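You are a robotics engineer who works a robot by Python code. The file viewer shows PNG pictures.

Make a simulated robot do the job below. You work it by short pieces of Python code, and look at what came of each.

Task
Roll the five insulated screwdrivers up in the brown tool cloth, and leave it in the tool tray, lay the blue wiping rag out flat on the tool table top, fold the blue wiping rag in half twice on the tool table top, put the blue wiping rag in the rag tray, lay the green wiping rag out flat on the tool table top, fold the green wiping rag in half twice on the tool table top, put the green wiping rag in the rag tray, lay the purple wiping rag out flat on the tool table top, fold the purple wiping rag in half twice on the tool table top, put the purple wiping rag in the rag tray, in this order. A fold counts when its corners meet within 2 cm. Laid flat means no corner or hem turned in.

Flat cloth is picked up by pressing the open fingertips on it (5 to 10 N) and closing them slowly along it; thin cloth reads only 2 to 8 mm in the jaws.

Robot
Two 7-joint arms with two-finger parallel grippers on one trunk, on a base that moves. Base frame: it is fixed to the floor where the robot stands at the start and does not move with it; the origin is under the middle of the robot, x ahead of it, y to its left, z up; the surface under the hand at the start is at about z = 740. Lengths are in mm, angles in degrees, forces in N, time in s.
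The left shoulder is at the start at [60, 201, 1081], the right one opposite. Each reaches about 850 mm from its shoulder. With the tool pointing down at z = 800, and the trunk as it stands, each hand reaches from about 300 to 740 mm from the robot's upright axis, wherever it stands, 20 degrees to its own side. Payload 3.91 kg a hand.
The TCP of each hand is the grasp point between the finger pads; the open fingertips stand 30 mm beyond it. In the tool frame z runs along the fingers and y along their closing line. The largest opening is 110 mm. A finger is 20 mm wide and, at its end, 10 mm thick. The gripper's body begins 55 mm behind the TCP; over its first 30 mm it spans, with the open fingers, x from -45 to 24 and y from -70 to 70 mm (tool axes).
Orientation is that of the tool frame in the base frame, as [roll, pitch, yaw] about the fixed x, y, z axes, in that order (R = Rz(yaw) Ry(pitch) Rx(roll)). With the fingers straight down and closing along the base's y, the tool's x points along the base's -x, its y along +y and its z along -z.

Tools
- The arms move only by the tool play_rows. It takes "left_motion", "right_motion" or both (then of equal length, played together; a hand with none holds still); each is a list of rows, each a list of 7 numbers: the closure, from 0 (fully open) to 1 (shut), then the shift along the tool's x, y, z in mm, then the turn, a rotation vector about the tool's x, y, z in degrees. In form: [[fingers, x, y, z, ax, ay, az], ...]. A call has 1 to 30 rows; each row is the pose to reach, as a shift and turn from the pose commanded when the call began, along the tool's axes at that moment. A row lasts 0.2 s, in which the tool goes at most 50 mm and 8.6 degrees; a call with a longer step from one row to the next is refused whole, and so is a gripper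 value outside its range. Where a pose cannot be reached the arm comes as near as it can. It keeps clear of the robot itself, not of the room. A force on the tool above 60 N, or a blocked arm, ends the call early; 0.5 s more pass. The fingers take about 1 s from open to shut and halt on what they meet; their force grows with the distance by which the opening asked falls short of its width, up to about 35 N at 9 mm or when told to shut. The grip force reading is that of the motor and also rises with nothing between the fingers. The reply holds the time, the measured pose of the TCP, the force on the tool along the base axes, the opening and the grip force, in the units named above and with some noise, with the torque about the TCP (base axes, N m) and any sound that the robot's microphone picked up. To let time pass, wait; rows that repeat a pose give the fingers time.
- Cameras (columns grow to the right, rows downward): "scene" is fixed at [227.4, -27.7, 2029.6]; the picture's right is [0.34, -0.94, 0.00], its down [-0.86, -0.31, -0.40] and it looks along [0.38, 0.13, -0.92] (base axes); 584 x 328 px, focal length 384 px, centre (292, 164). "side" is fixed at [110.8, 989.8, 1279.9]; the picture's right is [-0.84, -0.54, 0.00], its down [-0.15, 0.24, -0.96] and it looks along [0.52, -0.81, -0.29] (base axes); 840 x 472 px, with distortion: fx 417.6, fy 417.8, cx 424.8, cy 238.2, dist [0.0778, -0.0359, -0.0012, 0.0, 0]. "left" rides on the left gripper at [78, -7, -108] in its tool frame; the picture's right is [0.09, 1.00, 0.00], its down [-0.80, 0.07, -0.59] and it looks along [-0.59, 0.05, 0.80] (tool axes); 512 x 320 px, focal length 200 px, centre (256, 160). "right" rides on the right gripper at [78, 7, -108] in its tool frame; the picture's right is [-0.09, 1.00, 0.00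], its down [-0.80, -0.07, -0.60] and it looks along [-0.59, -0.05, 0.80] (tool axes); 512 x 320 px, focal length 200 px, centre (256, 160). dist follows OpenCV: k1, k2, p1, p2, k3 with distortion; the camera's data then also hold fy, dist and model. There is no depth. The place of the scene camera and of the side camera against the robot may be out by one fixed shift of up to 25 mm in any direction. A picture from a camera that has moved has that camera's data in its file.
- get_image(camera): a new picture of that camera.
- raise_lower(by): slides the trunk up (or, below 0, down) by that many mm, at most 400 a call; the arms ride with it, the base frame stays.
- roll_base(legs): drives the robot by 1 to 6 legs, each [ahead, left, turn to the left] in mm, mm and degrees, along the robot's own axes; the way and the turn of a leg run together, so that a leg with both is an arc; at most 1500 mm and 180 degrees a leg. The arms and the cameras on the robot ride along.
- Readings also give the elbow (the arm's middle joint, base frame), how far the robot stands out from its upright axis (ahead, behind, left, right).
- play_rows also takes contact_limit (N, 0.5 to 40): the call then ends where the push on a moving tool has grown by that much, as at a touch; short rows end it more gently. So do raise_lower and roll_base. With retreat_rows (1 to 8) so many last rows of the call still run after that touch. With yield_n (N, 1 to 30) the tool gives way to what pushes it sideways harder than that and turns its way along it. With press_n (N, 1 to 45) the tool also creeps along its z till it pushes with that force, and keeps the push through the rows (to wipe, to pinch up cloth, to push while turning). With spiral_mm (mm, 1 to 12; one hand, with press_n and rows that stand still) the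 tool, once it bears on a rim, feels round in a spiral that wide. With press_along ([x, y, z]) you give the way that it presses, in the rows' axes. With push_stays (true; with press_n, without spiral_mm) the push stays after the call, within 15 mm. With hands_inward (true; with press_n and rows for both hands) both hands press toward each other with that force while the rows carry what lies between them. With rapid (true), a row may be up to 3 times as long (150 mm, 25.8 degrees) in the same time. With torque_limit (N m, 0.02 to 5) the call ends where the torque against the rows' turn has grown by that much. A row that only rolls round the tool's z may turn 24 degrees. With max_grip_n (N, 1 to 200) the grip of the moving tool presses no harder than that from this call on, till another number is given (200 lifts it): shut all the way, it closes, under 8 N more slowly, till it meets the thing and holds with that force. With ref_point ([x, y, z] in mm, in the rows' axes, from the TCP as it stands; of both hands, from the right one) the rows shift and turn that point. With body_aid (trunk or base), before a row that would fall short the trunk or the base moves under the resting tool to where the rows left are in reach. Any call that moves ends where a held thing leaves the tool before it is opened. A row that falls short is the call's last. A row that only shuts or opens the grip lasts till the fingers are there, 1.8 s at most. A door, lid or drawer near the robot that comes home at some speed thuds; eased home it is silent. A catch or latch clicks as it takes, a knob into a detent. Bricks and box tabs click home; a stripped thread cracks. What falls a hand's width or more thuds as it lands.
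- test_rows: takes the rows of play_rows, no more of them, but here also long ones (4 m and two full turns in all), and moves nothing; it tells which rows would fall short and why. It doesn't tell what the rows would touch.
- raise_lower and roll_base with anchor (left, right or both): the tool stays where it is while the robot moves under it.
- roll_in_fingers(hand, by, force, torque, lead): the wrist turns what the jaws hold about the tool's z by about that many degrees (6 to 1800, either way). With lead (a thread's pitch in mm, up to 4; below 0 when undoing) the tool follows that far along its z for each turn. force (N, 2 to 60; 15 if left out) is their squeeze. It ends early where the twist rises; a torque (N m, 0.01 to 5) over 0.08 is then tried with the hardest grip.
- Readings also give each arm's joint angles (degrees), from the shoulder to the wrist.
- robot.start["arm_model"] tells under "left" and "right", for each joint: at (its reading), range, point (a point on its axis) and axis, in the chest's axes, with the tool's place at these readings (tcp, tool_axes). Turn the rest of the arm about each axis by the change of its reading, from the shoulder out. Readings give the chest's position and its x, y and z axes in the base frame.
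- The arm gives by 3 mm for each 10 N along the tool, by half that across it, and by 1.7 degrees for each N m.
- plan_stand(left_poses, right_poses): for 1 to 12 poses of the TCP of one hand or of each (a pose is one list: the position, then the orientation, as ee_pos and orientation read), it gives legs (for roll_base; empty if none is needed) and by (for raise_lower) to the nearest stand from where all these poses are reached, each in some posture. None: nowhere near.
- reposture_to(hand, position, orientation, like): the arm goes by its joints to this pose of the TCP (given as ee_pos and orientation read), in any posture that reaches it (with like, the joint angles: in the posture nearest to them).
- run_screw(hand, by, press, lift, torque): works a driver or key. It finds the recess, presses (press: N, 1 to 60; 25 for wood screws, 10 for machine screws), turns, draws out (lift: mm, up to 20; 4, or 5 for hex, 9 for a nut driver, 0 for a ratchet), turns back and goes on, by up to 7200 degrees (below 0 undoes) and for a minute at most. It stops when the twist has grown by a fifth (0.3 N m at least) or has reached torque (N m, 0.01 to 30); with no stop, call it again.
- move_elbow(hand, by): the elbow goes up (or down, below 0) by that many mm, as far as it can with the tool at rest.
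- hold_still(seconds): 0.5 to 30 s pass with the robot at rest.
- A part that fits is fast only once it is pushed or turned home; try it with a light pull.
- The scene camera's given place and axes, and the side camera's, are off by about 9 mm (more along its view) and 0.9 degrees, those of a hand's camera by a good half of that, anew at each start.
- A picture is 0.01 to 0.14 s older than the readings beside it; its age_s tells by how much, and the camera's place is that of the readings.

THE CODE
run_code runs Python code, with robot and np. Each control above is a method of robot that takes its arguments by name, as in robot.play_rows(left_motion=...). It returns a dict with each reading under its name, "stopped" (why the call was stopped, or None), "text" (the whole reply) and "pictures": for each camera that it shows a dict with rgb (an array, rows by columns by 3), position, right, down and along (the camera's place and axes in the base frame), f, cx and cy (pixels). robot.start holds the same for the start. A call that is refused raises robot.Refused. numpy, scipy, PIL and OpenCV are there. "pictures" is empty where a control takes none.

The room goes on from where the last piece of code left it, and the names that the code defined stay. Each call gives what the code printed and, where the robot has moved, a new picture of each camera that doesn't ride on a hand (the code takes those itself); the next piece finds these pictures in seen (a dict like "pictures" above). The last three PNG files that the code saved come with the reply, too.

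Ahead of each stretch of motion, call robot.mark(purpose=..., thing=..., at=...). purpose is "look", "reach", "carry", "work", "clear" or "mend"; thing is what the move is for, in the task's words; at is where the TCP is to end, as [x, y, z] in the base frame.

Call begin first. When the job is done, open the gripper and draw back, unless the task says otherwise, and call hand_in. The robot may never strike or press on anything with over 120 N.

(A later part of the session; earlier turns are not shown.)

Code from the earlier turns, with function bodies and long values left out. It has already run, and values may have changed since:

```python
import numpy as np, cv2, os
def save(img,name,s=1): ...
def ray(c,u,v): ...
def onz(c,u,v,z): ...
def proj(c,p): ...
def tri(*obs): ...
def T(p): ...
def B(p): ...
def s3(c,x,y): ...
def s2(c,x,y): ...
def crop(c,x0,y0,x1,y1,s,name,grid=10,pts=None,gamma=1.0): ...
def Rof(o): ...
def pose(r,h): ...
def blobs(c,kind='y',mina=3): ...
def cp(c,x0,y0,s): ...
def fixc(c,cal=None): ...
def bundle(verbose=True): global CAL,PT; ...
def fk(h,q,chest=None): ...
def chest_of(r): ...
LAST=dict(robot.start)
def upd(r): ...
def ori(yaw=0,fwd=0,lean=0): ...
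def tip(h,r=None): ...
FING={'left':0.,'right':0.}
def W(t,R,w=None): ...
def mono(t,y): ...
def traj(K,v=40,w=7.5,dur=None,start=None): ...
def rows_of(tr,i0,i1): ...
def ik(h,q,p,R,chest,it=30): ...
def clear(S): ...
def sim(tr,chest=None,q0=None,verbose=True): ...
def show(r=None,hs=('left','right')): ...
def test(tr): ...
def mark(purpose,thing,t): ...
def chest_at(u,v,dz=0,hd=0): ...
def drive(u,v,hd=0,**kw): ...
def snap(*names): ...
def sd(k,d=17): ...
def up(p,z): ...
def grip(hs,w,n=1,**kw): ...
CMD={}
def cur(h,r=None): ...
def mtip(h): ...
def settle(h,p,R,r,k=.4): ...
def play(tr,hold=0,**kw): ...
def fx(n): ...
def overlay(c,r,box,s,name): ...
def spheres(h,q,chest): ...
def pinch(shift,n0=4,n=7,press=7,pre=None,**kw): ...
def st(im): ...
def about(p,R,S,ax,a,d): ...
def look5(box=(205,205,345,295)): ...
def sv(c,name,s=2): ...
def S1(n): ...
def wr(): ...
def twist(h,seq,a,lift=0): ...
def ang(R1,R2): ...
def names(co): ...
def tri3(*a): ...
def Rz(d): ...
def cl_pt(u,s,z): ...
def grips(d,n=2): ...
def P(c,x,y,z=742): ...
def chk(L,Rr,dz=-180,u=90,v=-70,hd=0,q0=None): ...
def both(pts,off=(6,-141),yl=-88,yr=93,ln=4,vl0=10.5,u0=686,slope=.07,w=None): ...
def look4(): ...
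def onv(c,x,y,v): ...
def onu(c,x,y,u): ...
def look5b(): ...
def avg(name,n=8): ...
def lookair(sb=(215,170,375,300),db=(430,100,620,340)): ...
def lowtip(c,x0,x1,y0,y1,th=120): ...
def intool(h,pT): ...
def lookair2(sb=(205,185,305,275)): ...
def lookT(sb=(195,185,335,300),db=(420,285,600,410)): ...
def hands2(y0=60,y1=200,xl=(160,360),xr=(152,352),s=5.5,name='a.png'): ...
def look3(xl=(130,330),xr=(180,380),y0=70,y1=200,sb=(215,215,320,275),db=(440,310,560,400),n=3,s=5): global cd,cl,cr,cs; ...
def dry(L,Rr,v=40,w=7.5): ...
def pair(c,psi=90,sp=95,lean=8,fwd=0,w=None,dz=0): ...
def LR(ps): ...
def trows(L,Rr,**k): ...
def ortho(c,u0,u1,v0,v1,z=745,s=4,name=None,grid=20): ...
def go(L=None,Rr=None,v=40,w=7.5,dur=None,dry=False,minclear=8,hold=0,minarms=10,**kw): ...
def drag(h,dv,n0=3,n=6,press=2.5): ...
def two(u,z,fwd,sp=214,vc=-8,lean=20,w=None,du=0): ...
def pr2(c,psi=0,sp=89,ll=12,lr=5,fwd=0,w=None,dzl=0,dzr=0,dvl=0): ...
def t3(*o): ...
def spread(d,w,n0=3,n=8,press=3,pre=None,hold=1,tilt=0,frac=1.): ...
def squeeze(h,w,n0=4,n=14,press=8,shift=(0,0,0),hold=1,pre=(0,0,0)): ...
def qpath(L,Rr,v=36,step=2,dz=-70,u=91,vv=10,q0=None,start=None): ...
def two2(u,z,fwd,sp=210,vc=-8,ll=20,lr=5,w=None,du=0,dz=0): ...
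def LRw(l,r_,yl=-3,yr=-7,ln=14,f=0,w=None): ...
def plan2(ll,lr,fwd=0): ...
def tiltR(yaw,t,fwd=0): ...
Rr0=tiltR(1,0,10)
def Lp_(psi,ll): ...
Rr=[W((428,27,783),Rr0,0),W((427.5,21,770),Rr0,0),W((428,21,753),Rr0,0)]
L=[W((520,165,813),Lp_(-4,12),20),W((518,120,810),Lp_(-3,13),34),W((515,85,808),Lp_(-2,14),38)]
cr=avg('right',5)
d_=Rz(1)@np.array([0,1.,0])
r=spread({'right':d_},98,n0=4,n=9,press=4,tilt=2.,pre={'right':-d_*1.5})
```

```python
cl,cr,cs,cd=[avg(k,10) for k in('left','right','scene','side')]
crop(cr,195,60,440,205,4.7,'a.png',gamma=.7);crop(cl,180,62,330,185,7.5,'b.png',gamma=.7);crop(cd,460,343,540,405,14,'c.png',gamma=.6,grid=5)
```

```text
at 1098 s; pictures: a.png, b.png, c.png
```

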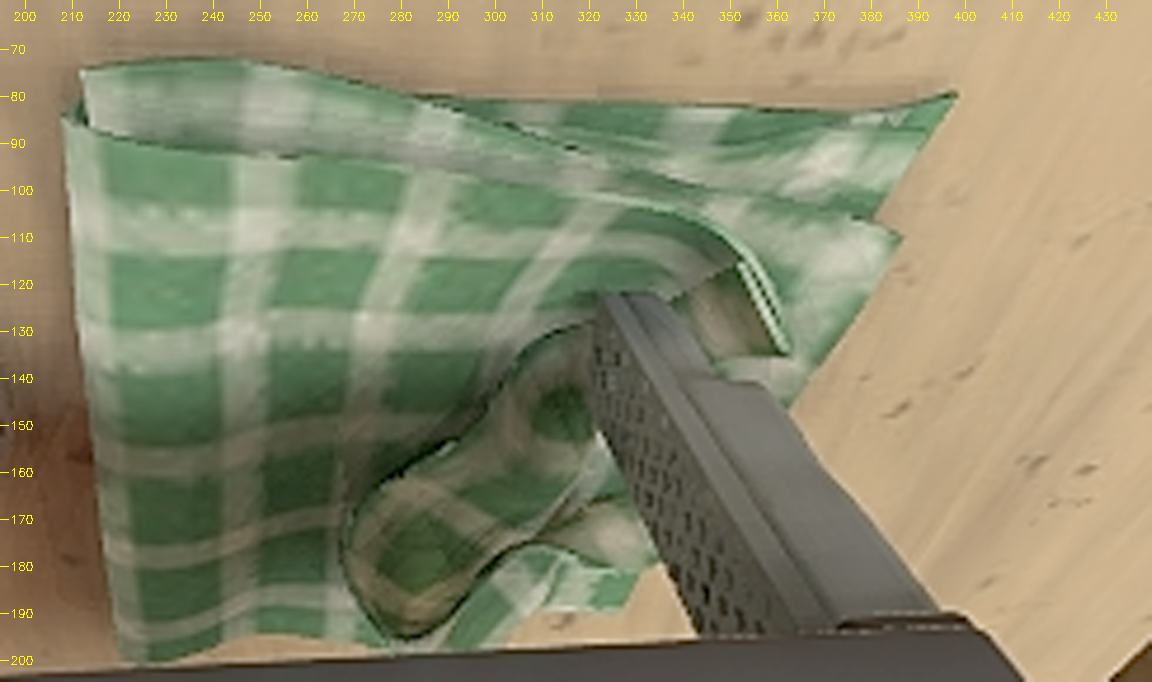

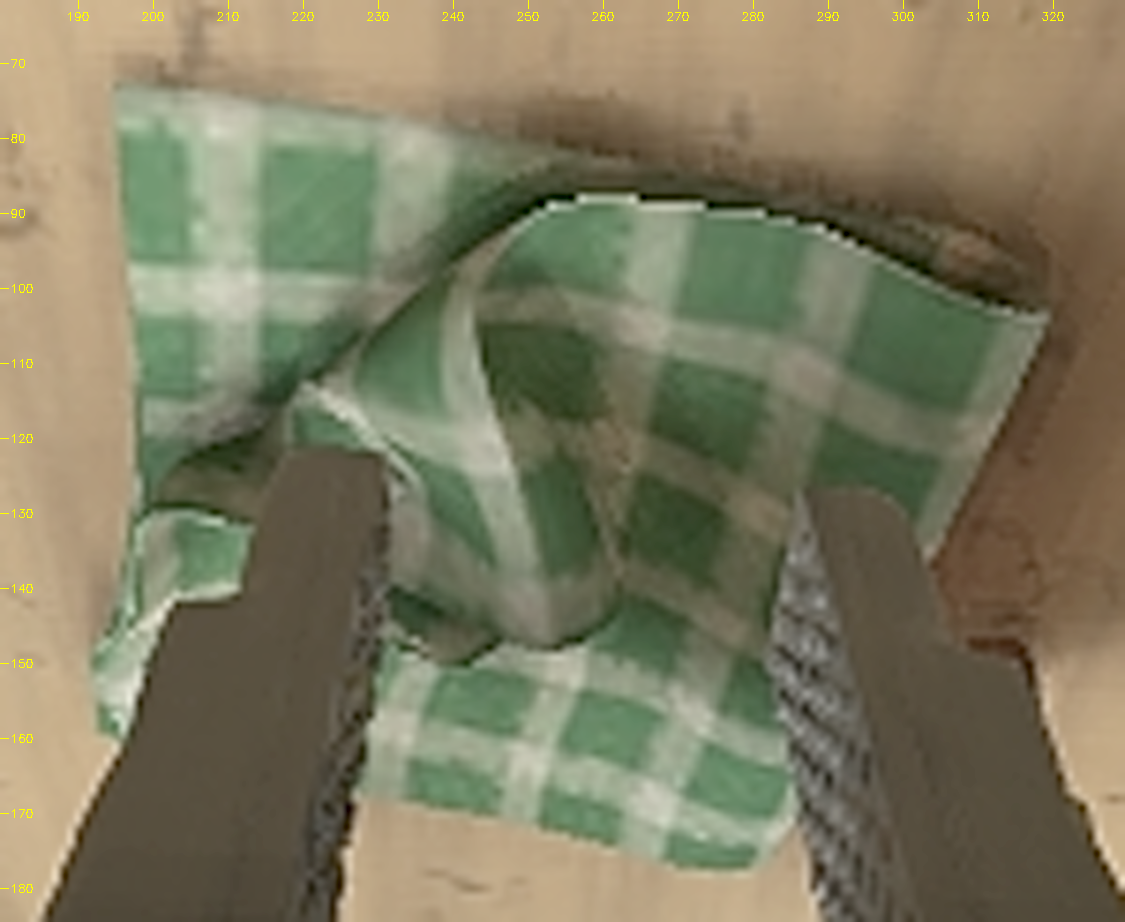

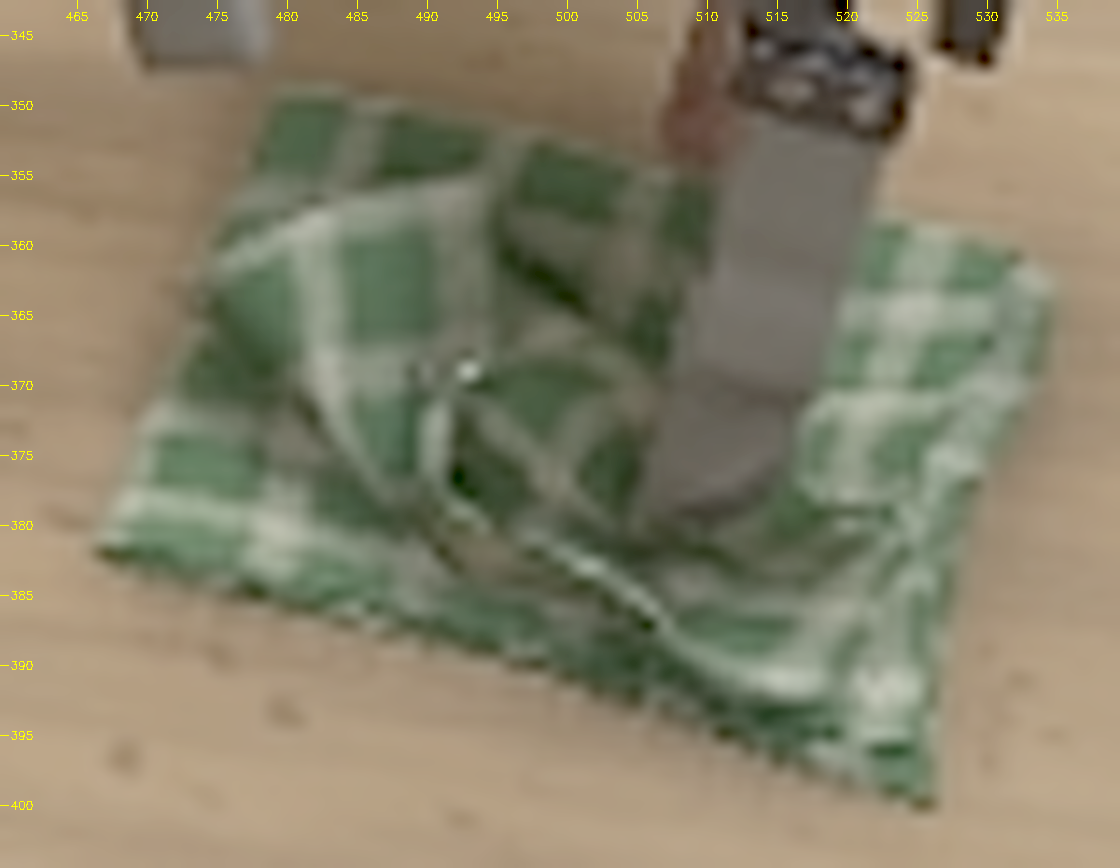

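```python
print('C',t3((cl,252,147),(cd,494,355.5)),t3((cl,252,147),(cr,283,196)))
print('ridge',t3((cl,246,122),(cd,482,358.5)),t3((cl,250,90),(cd,475,362)),t3((cl,221,113),(cd,488,378)))
print('FL',P(cl,195,73,743),P(cd,466.5,382,742),'A',t3((cl,319,104),(cd,479.5,349)),'NL',P(cr,398.5,79.5,741),P(cd,526,400,741),'B',P(cr,208,85,750),'inner near',P(cr,386.5,110,747))
for ll in(22,26,30):
    L=[W((497,88,800),Lp_(0,ll-4),40),W((490,88,780),Lp_(0,ll),40),W((484,88,762),Lp_(0,ll),40)]
    dry(L,None,v=12)
```

```text
C (array([474.3,  87. , 780.2]), [0.3, 0.3]) (array([474.3,  87.1, 779.8]), [0.1, 0.1])
ridge (array([499.5,  93.6, 773. ]), [0.1, 0.1]) (array([518. ,  89.9, 756.8]), [3.9, 3.9]) (array([484.1, 121.1, 744.1]), [1.7, 1.7])
FL [527.6 141.5 743. ] [526.2 141.5 742. ] A (array([511.3,  26.9, 755.5]), [0.0, 0.0]) NL [403.1 168.1 741. ] [403.5 168.2 741. ] B [392.   42.4 750. ] inner near [422.7 165.  747. ]
 sim left rows 6 clear (26, 'wrist-shelf', 0) ikerr 0.2 q [   8.   61.   33.   94.  -43.   69. -130.] elbow [ 439.  311. 1153.]
 arms (28, 'body/body', 6)
 sim left rows 6 clear (26, 'wrist-shelf', 0) ikerr 0.2 q [   8.   63.   33.   90.  -40.   73. -132.] elbow [ 445.  309. 1142.]
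 arms (35, 'body/body', 6)
 sim left rows 7 clear (24, 'fore-shelf', 1) ikerr 0.3 q [   8.   65.   33.   87.  -38.   78. -134.] elbow [ 451.  306. 1131.]
 arms (42, 'body/body', 7)
at 1098 s; pictures: none, as the robot has not moved
```

```python
mark('mend','green wiping rag',(497,90,792))
r=upd(robot.play_rows(right_motion=[[FING['right'],0,0,0,0,0,0]]*4,press_n=5,push_stays=True));CMD['right']=cur('right',LAST);show(r)
L=[W((500,90,798),Lp_(6,19),44),W((492,91,780),Lp_(10,23),44),W((486,90,764),Lp_(10,23),44)]
r=go(L,None,v=[12,11,9],w=5);show(r)
look3(xl=(170,370),xr=(200,400),y0=60,y1=200,s=4.6,sb=(205,205,310,275),db=(440,320,550,410))
```

```text
left tip [515.96  84.37 808.69] w 38.1 g 0.0 F [-0.28  0.1   0.3 ] q [   6.   54.   35.   94.  -45.   70. -130.] elb [ 424.  309. 1187.]
right tip [439.55  69.74 745.07] w 97.8 g 0.1 F [ 0.25 -0.19  1.9 ] q [-63.  60. -25. 114.   8.  15.  38.] elb [ 283.   -3. 1262.]
t 1098.6 stopped None chest [  89.87   11.87 1012.8 ]
left tip [485.45  89.26 760.91] w 44.1 g 0.1 F [-0.7  -0.18 -0.2 ] q [  10.   60.   32.   95.  -40.   67. -124.] elb [ 438.  320. 1153.]
right tip [438.67  71.08 742.76] w 97.7 g 0.0 F [ 0.12 -0.26  4.9 ] q [-63.  60. -25. 114.   9.  15.  38.] elb [ 284.   -3. 1255.]
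t 1100.8 stopped None chest [  89.84   11.77 1012.8 ]
at 1101 s; pictures: scene, side, a.png, b.png, c.png
```

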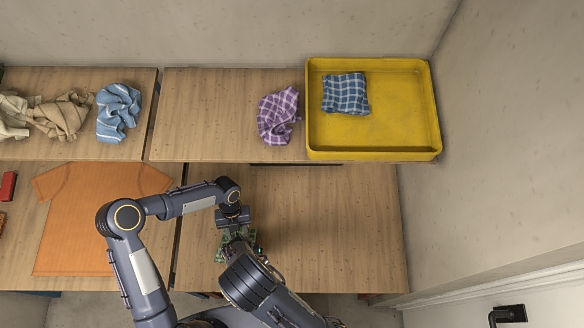

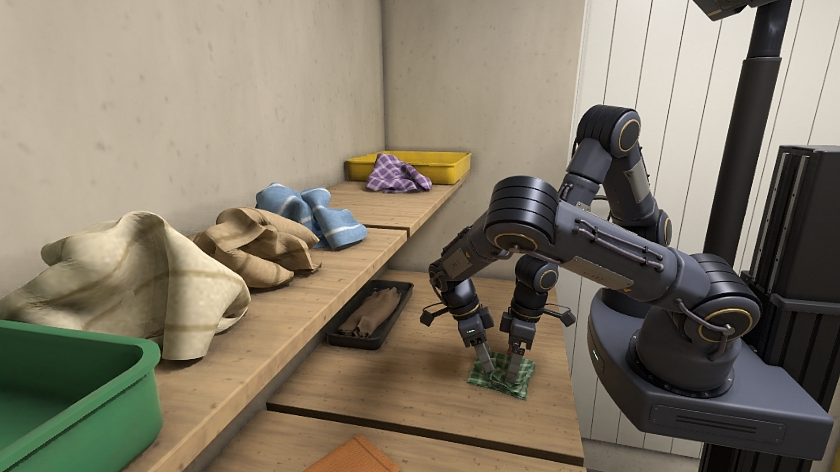

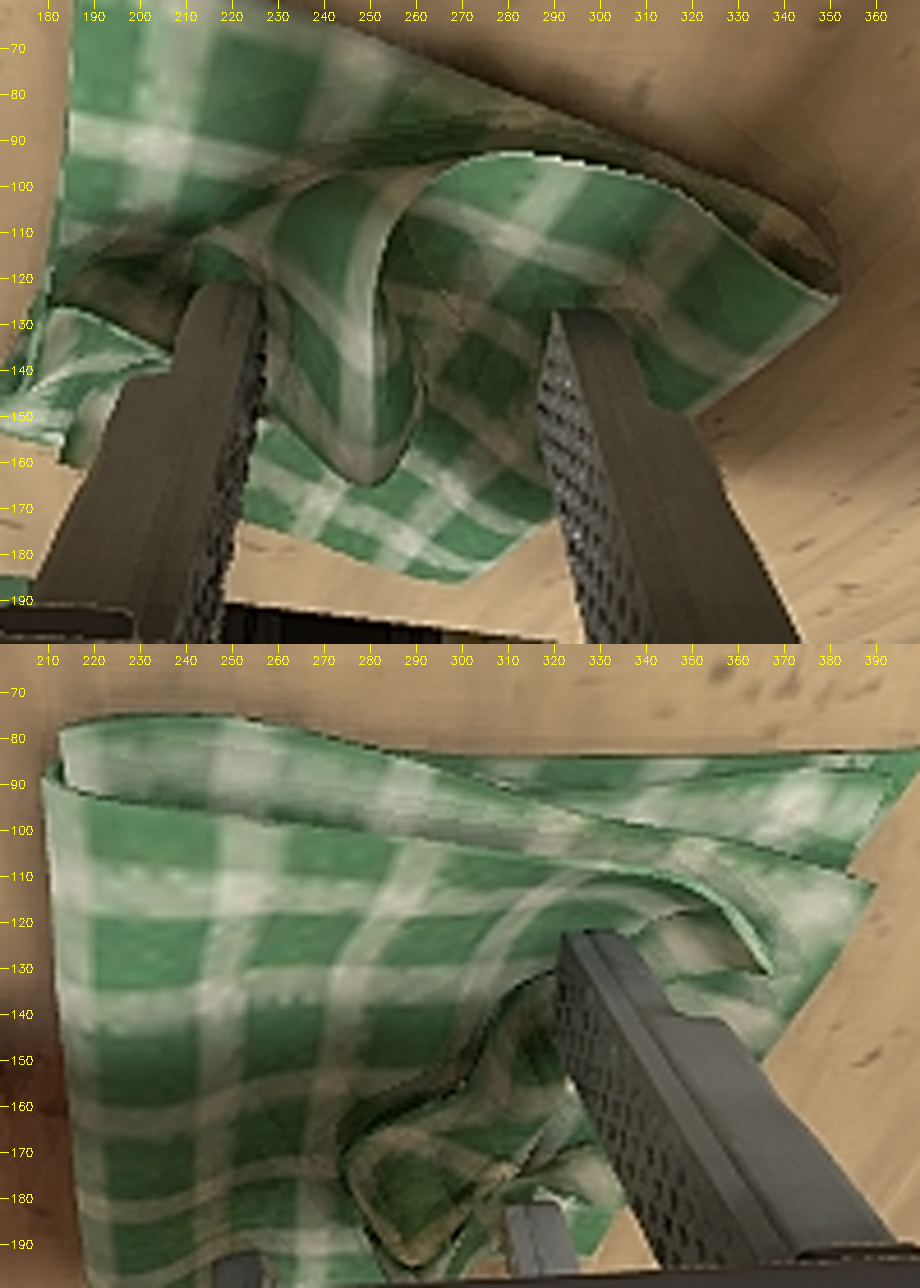

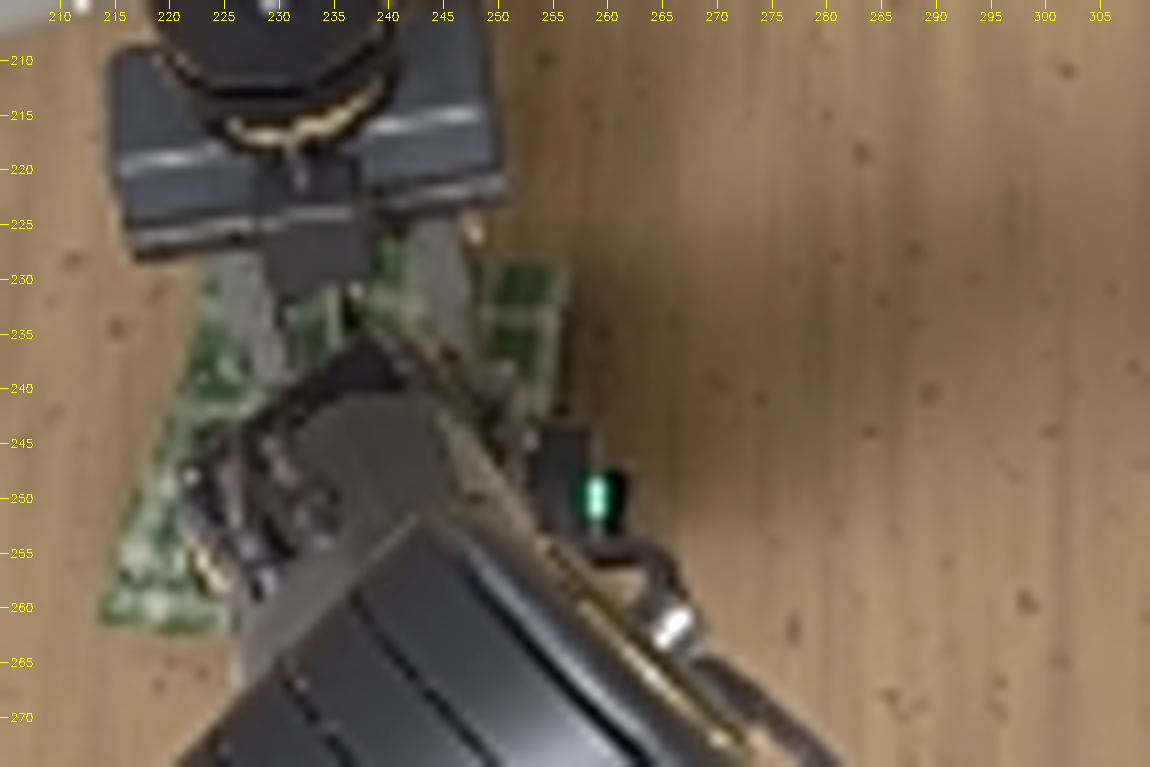

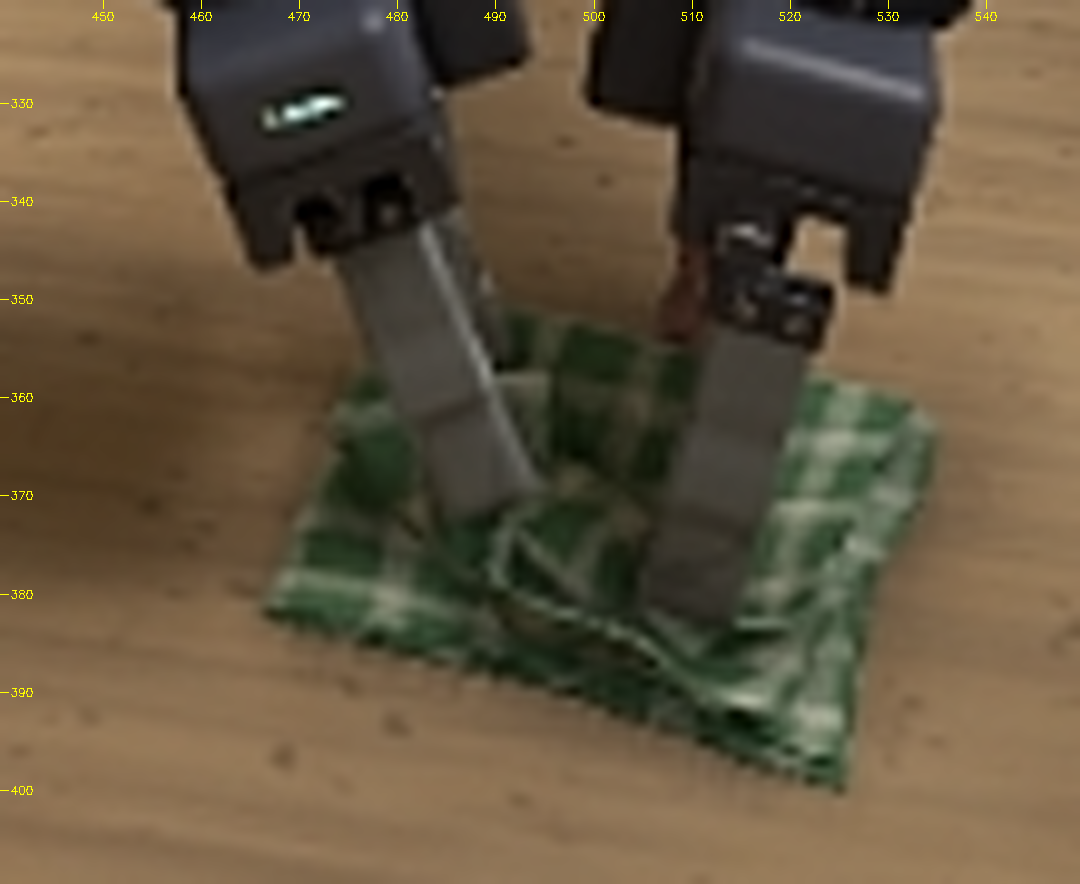

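```python
r=go([W((485,93,764),Lp_(10,23),0)],None,dur=1.2,hold=2);show(r)
look3(xl=(170,370),xr=(200,400),y0=60,y1=200,s=4.6,sb=(205,205,310,275),db=(440,320,550,410))
```

```text
Traceback (most recent call last):
  File "code404", line 1, in <module>
    r=go([W((485,93,764),Lp_(10,23),0)],None,dur=1.2,hold=2);show(r)
  File "code248", line 5, in go
    tr=traj(K,v,w,dur);q,worst,err,aa=sim(tr,verbose=dry)
  File "code10", line 40, in traj
    if dur and dur[i]: d=max(d,dur[i])
               ~~~^^^
TypeError: 'float' object is not subscriptable
at 1101 s; pictures: none, as the robot has not moved
```

```python
r=go([W((485,93,764),Lp_(10,23),0)],None,dur=[1.2],hold=2);show(r)
look3(xl=(170,370),xr=(200,400),y0=60,y1=200,s=4.6,sb=(205,205,310,275),db=(440,320,550,410))
```

```text
left tip [485.12  92.75 762.51] w 2.5 g 34.9 F [-0.24  0.51  0.6 ] q [  11.   59.   32.   95.  -40.   67. -125.] elb [ 432.  321. 1156.]
right tip [438.67  71.08 742.86] w 97.7 g 0.1 F [ 0.49 -1.02  3.9 ] q [-63.  60. -25. 114.   9.  15.  38.] elb [ 284.   -3. 1255.]
t 1102.8 stopped None chest [  89.84   11.77 1012.8 ]
at 1103 s; pictures: scene, side, a.png, b.png, c.png
```

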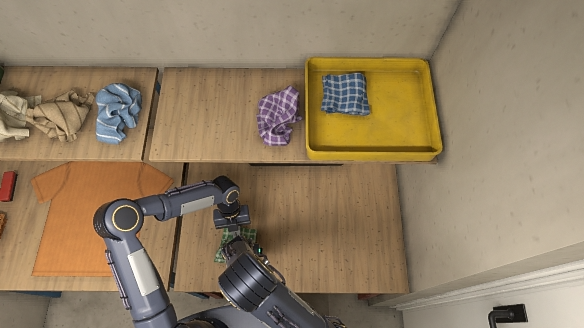

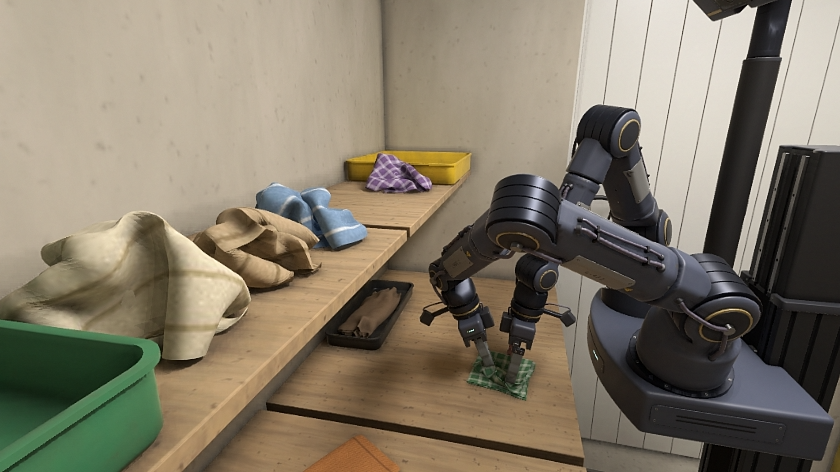

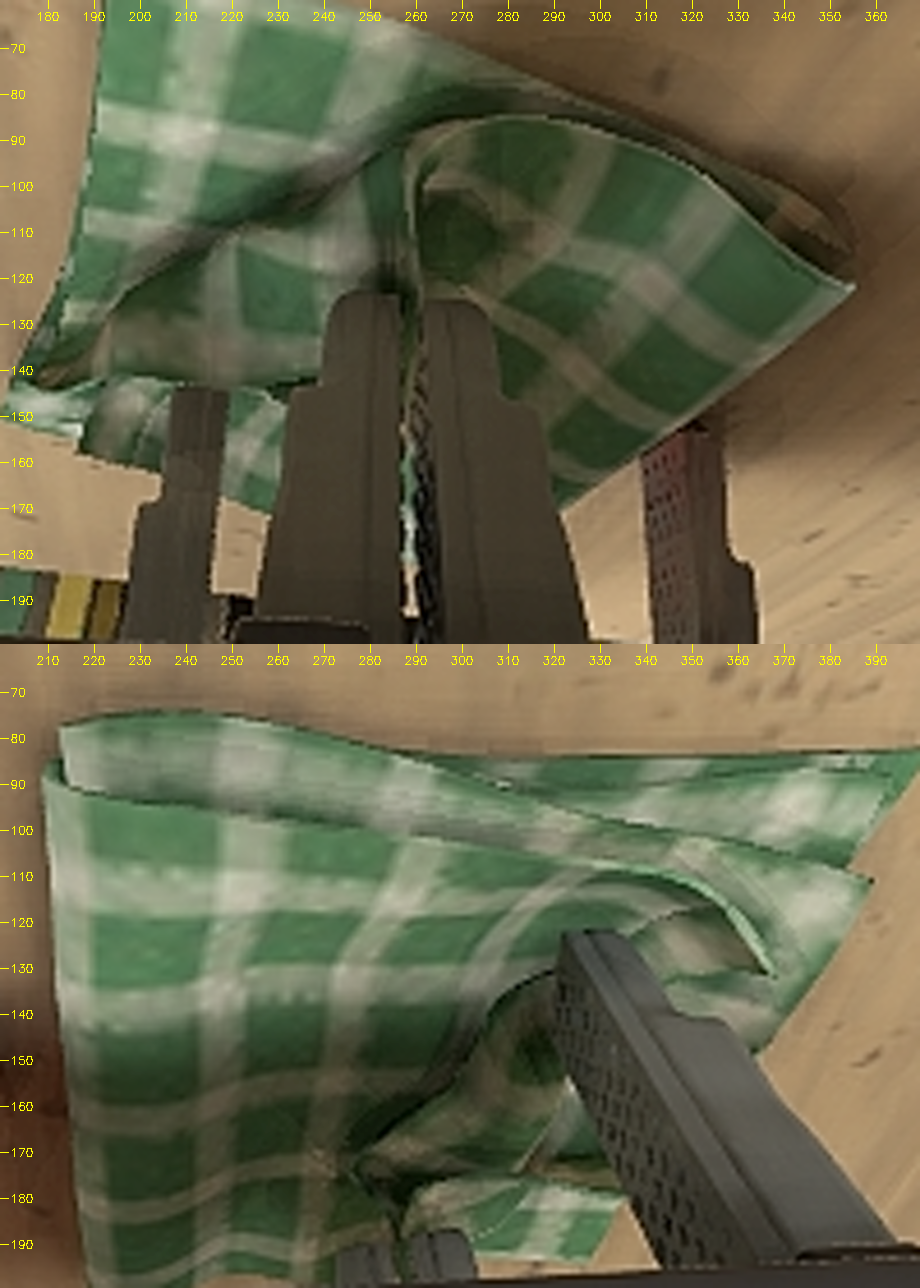

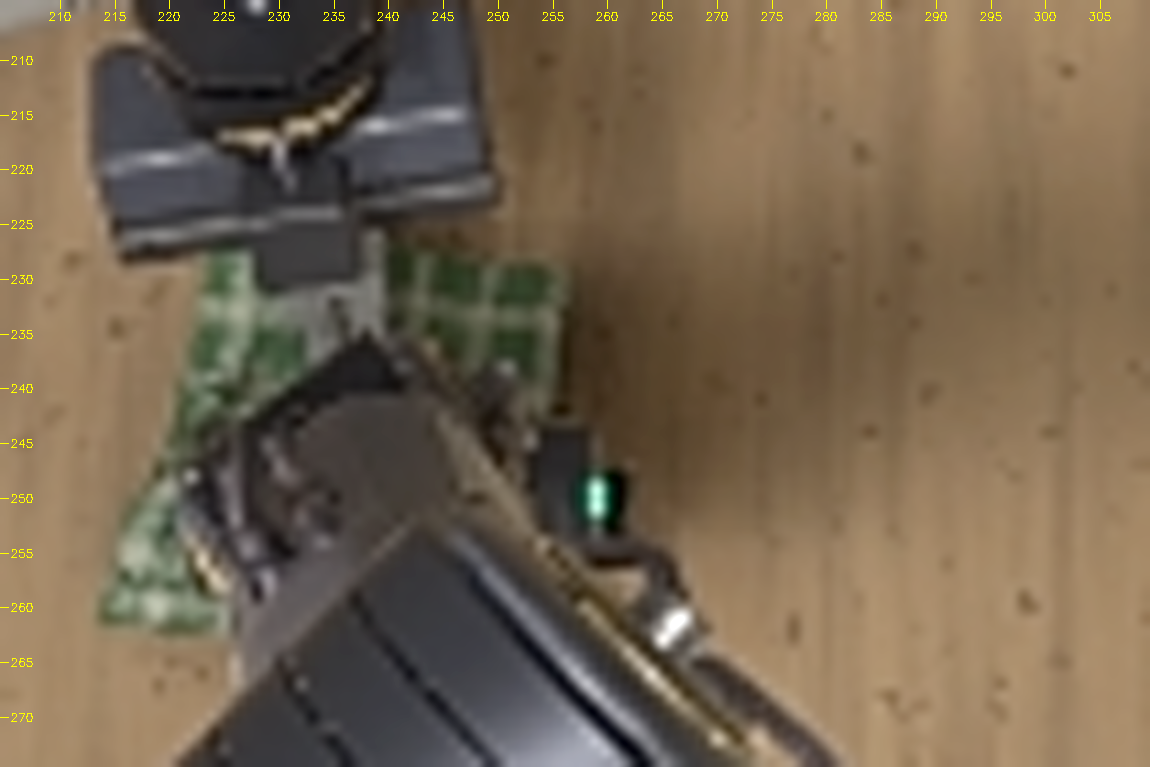

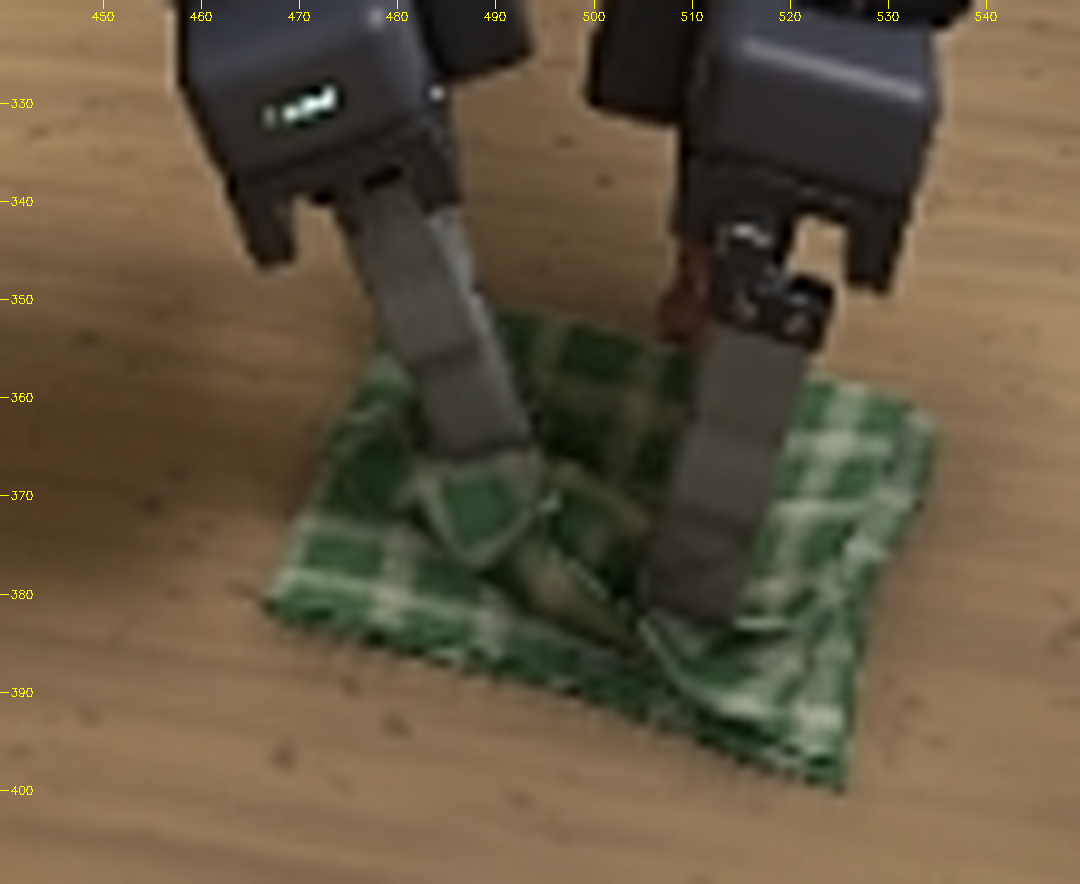

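```python
L=[W((489,105,771),Lp_(0,23)),W((499,121,771),Lp_(-15,22)),W((509,131,764),Lp_(-27,21)),W((511,133,756),Lp_(-30,20))]
dry(L,None,v=10)
mark('mend','green wiping rag',(520,128,784))
r=go(L,None,v=10,w=6);show(r)
look3(xl=(170,370),xr=(200,400),y0=60,y1=200,s=4.6,sb=(205,205,310,275),db=(440,320,550,410))
```

```text
sim left rows 7 clear (47, 'fore-shelf', 4) ikerr 0.2 q [   9.   62.   33.   92.  -54.   75. -156.] elbow [ 441.  315. 1146.]
 arms (20, 'body/body', 7)
left tip [508.03 133.27 756.36] w 2.5 g 35.1 F [-2.74  0.34  0.3 ] q [  10.   62.   34.   93.  -54.   76. -156.] elb [ 442.  313. 1143.]
right tip [439.78  69.73 743.47] w 97.7 g 0.0 F [1.24 0.51 6.  ] q [-63.  60. -25. 114.   9.  15.  38.] elb [ 286.   -2. 1256.]
t 1104.8 stopped None chest [  90.55    9.29 1010.5 ]
at 1105 s; pictures: scene, side, a.png, b.png, c.png
```

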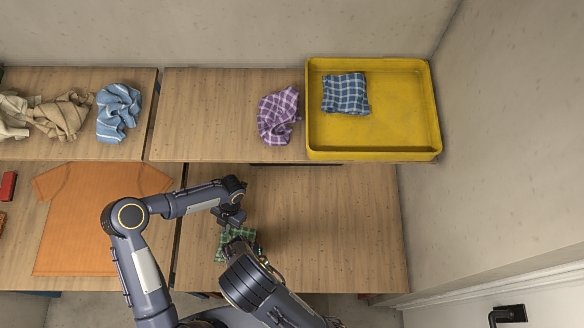

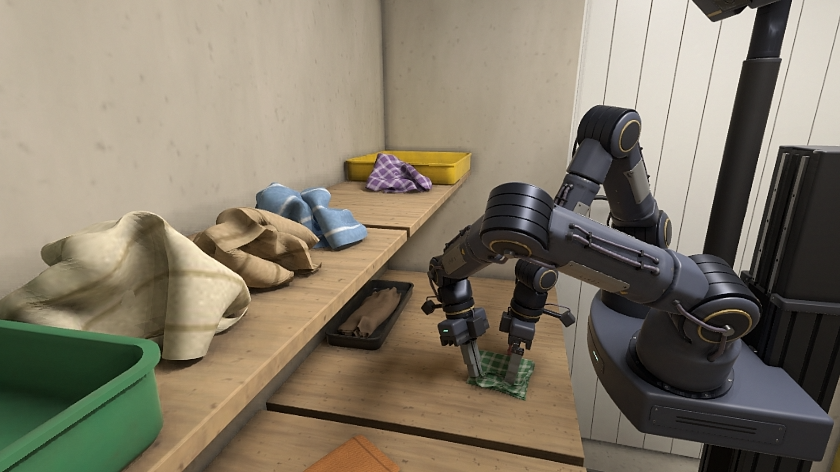

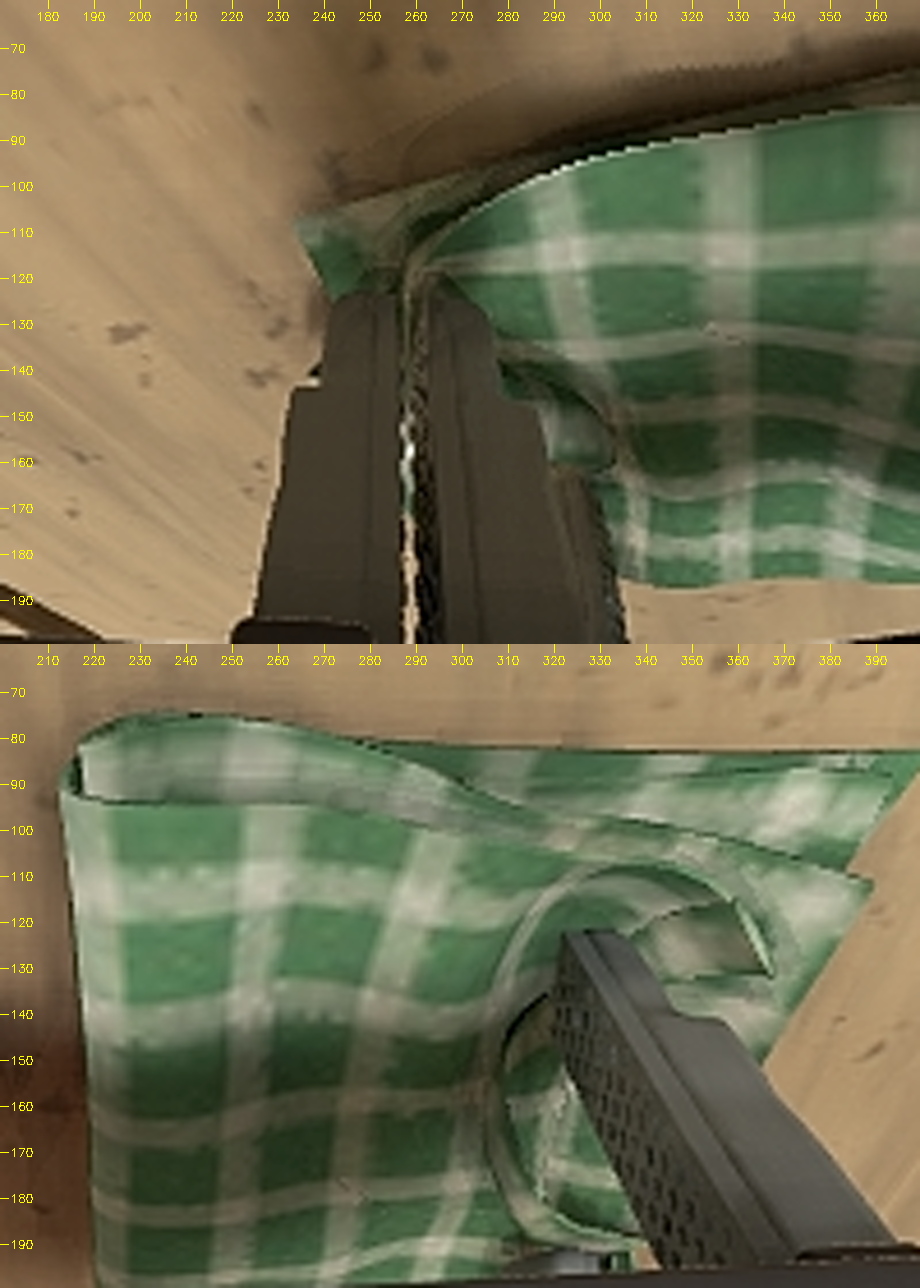

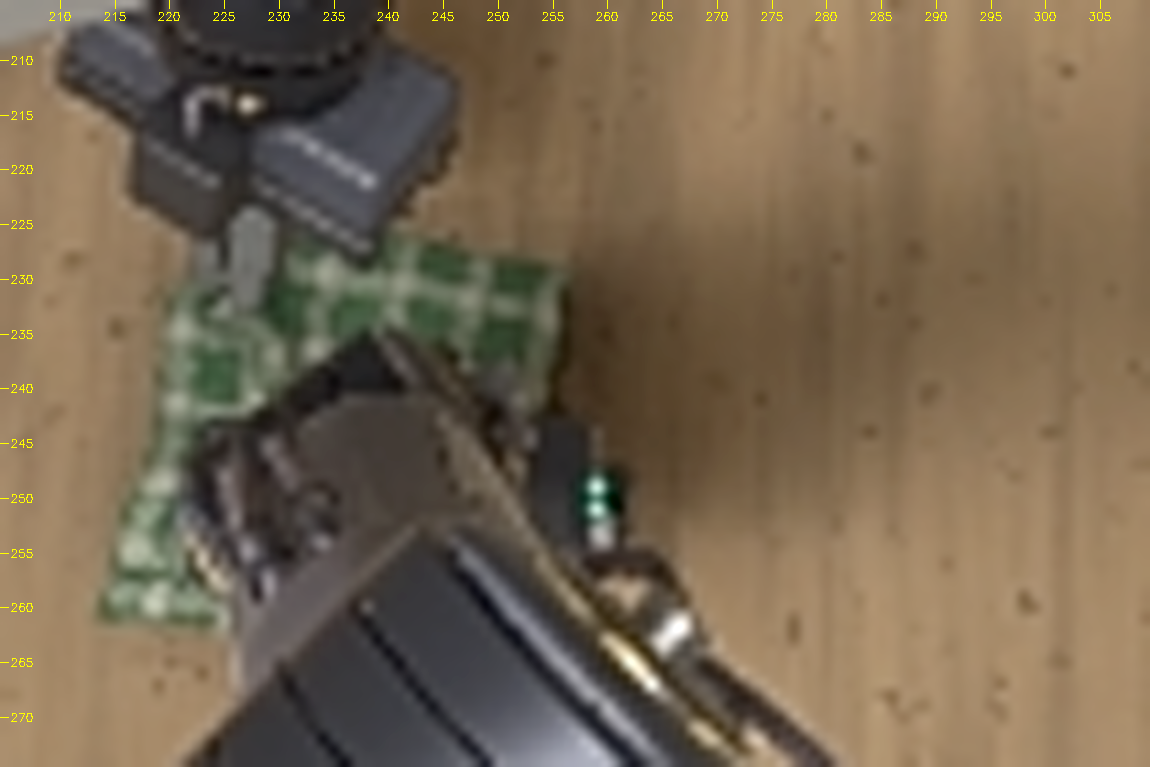

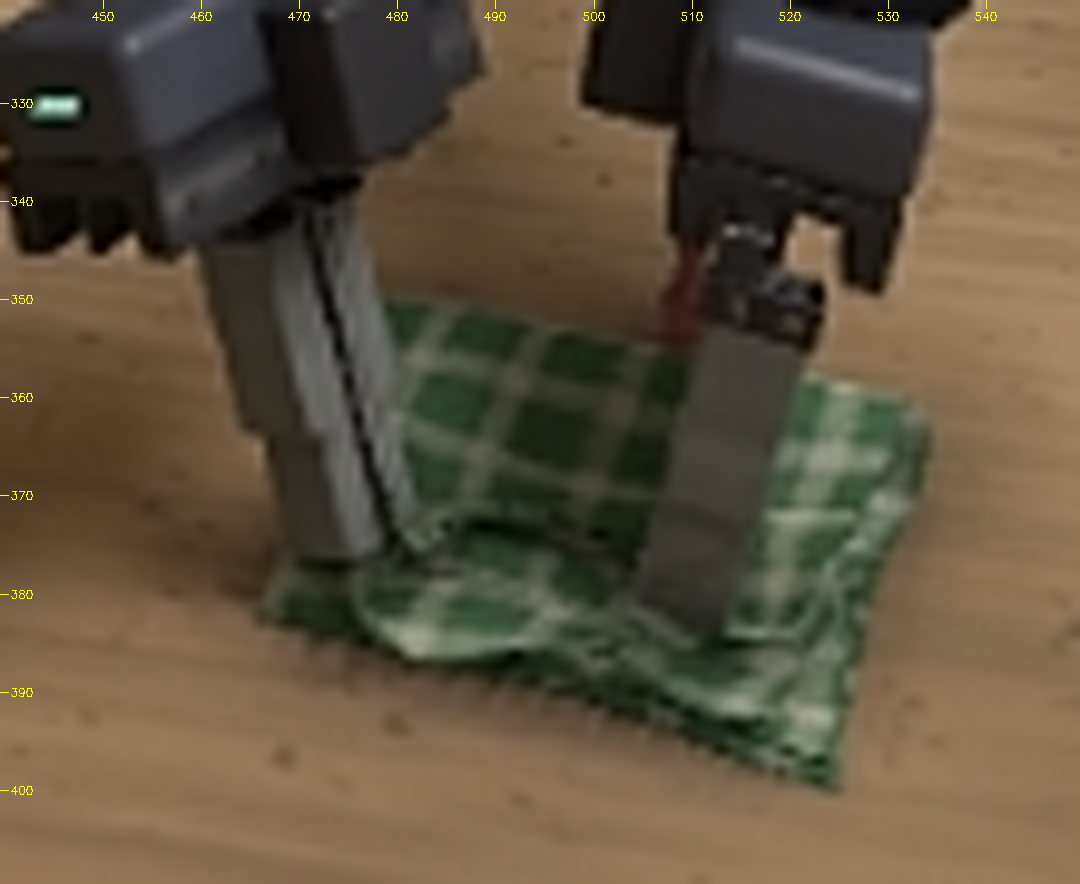

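```python
p,R=cur('left')
r=upd(robot.play_rows(left_motion=[[1.,0,0,0,0,0,0]]*5,press_n=4,press_along=[float(x) for x in R.T@[0,0,-1.]],push_stays=True));CMD['left']=cur('left',LAST);show(r)
CMD['right']=cur('right',LAST);tr_=tip('right')
Rr0=tiltR(-3,0,8)
r=go(None,[W(tr_+[0,1,18],CMD['right'][1],98),W((422,85,783),Rr0,10)],v=12);show(r)
look3(xl=(200,420),xr=(180,400),y0=60,y1=200,s=4.6,sb=(205,205,310,275),db=(440,320,550,410))
```

```text
left tip [509.24 131.8  752.35] w 2.5 g 35.1 F [-4.3  -0.17  1.5 ] q [  10.   62.   34.   93.  -55.   75. -156.] elb [ 444.  314. 1143.]
right tip [439.87  69.7  743.47] w 97.2 g 0.1 F [1.41 0.67 5.9 ] q [-63.  60. -25. 114.   9.  15.  38.] elb [ 286.   -2. 1256.]
t 1106.0 stopped None chest [  90.52    9.2  1010.5 ]
left tip [509.95 132.26 748.21] w 2.5 g 35.0 F [-0.54 -0.34  4.6 ] q [  10.   62.   33.   93.  -55.   75. -155.] elb [ 443.  311. 1140.]
right tip [421.47  85.22 782.4 ] w 9.5 g 0.1 F [-0.5   0.07 -0.9 ] q [-71.  57. -28. 112.  10.  27.  44.] elb [ 247.   -3. 1278.]
t 1108.1 stopped None chest [  90.64    9.26 1010.5 ]
at 1108 s; pictures: scene, side, a.png, b.png, c.png
```

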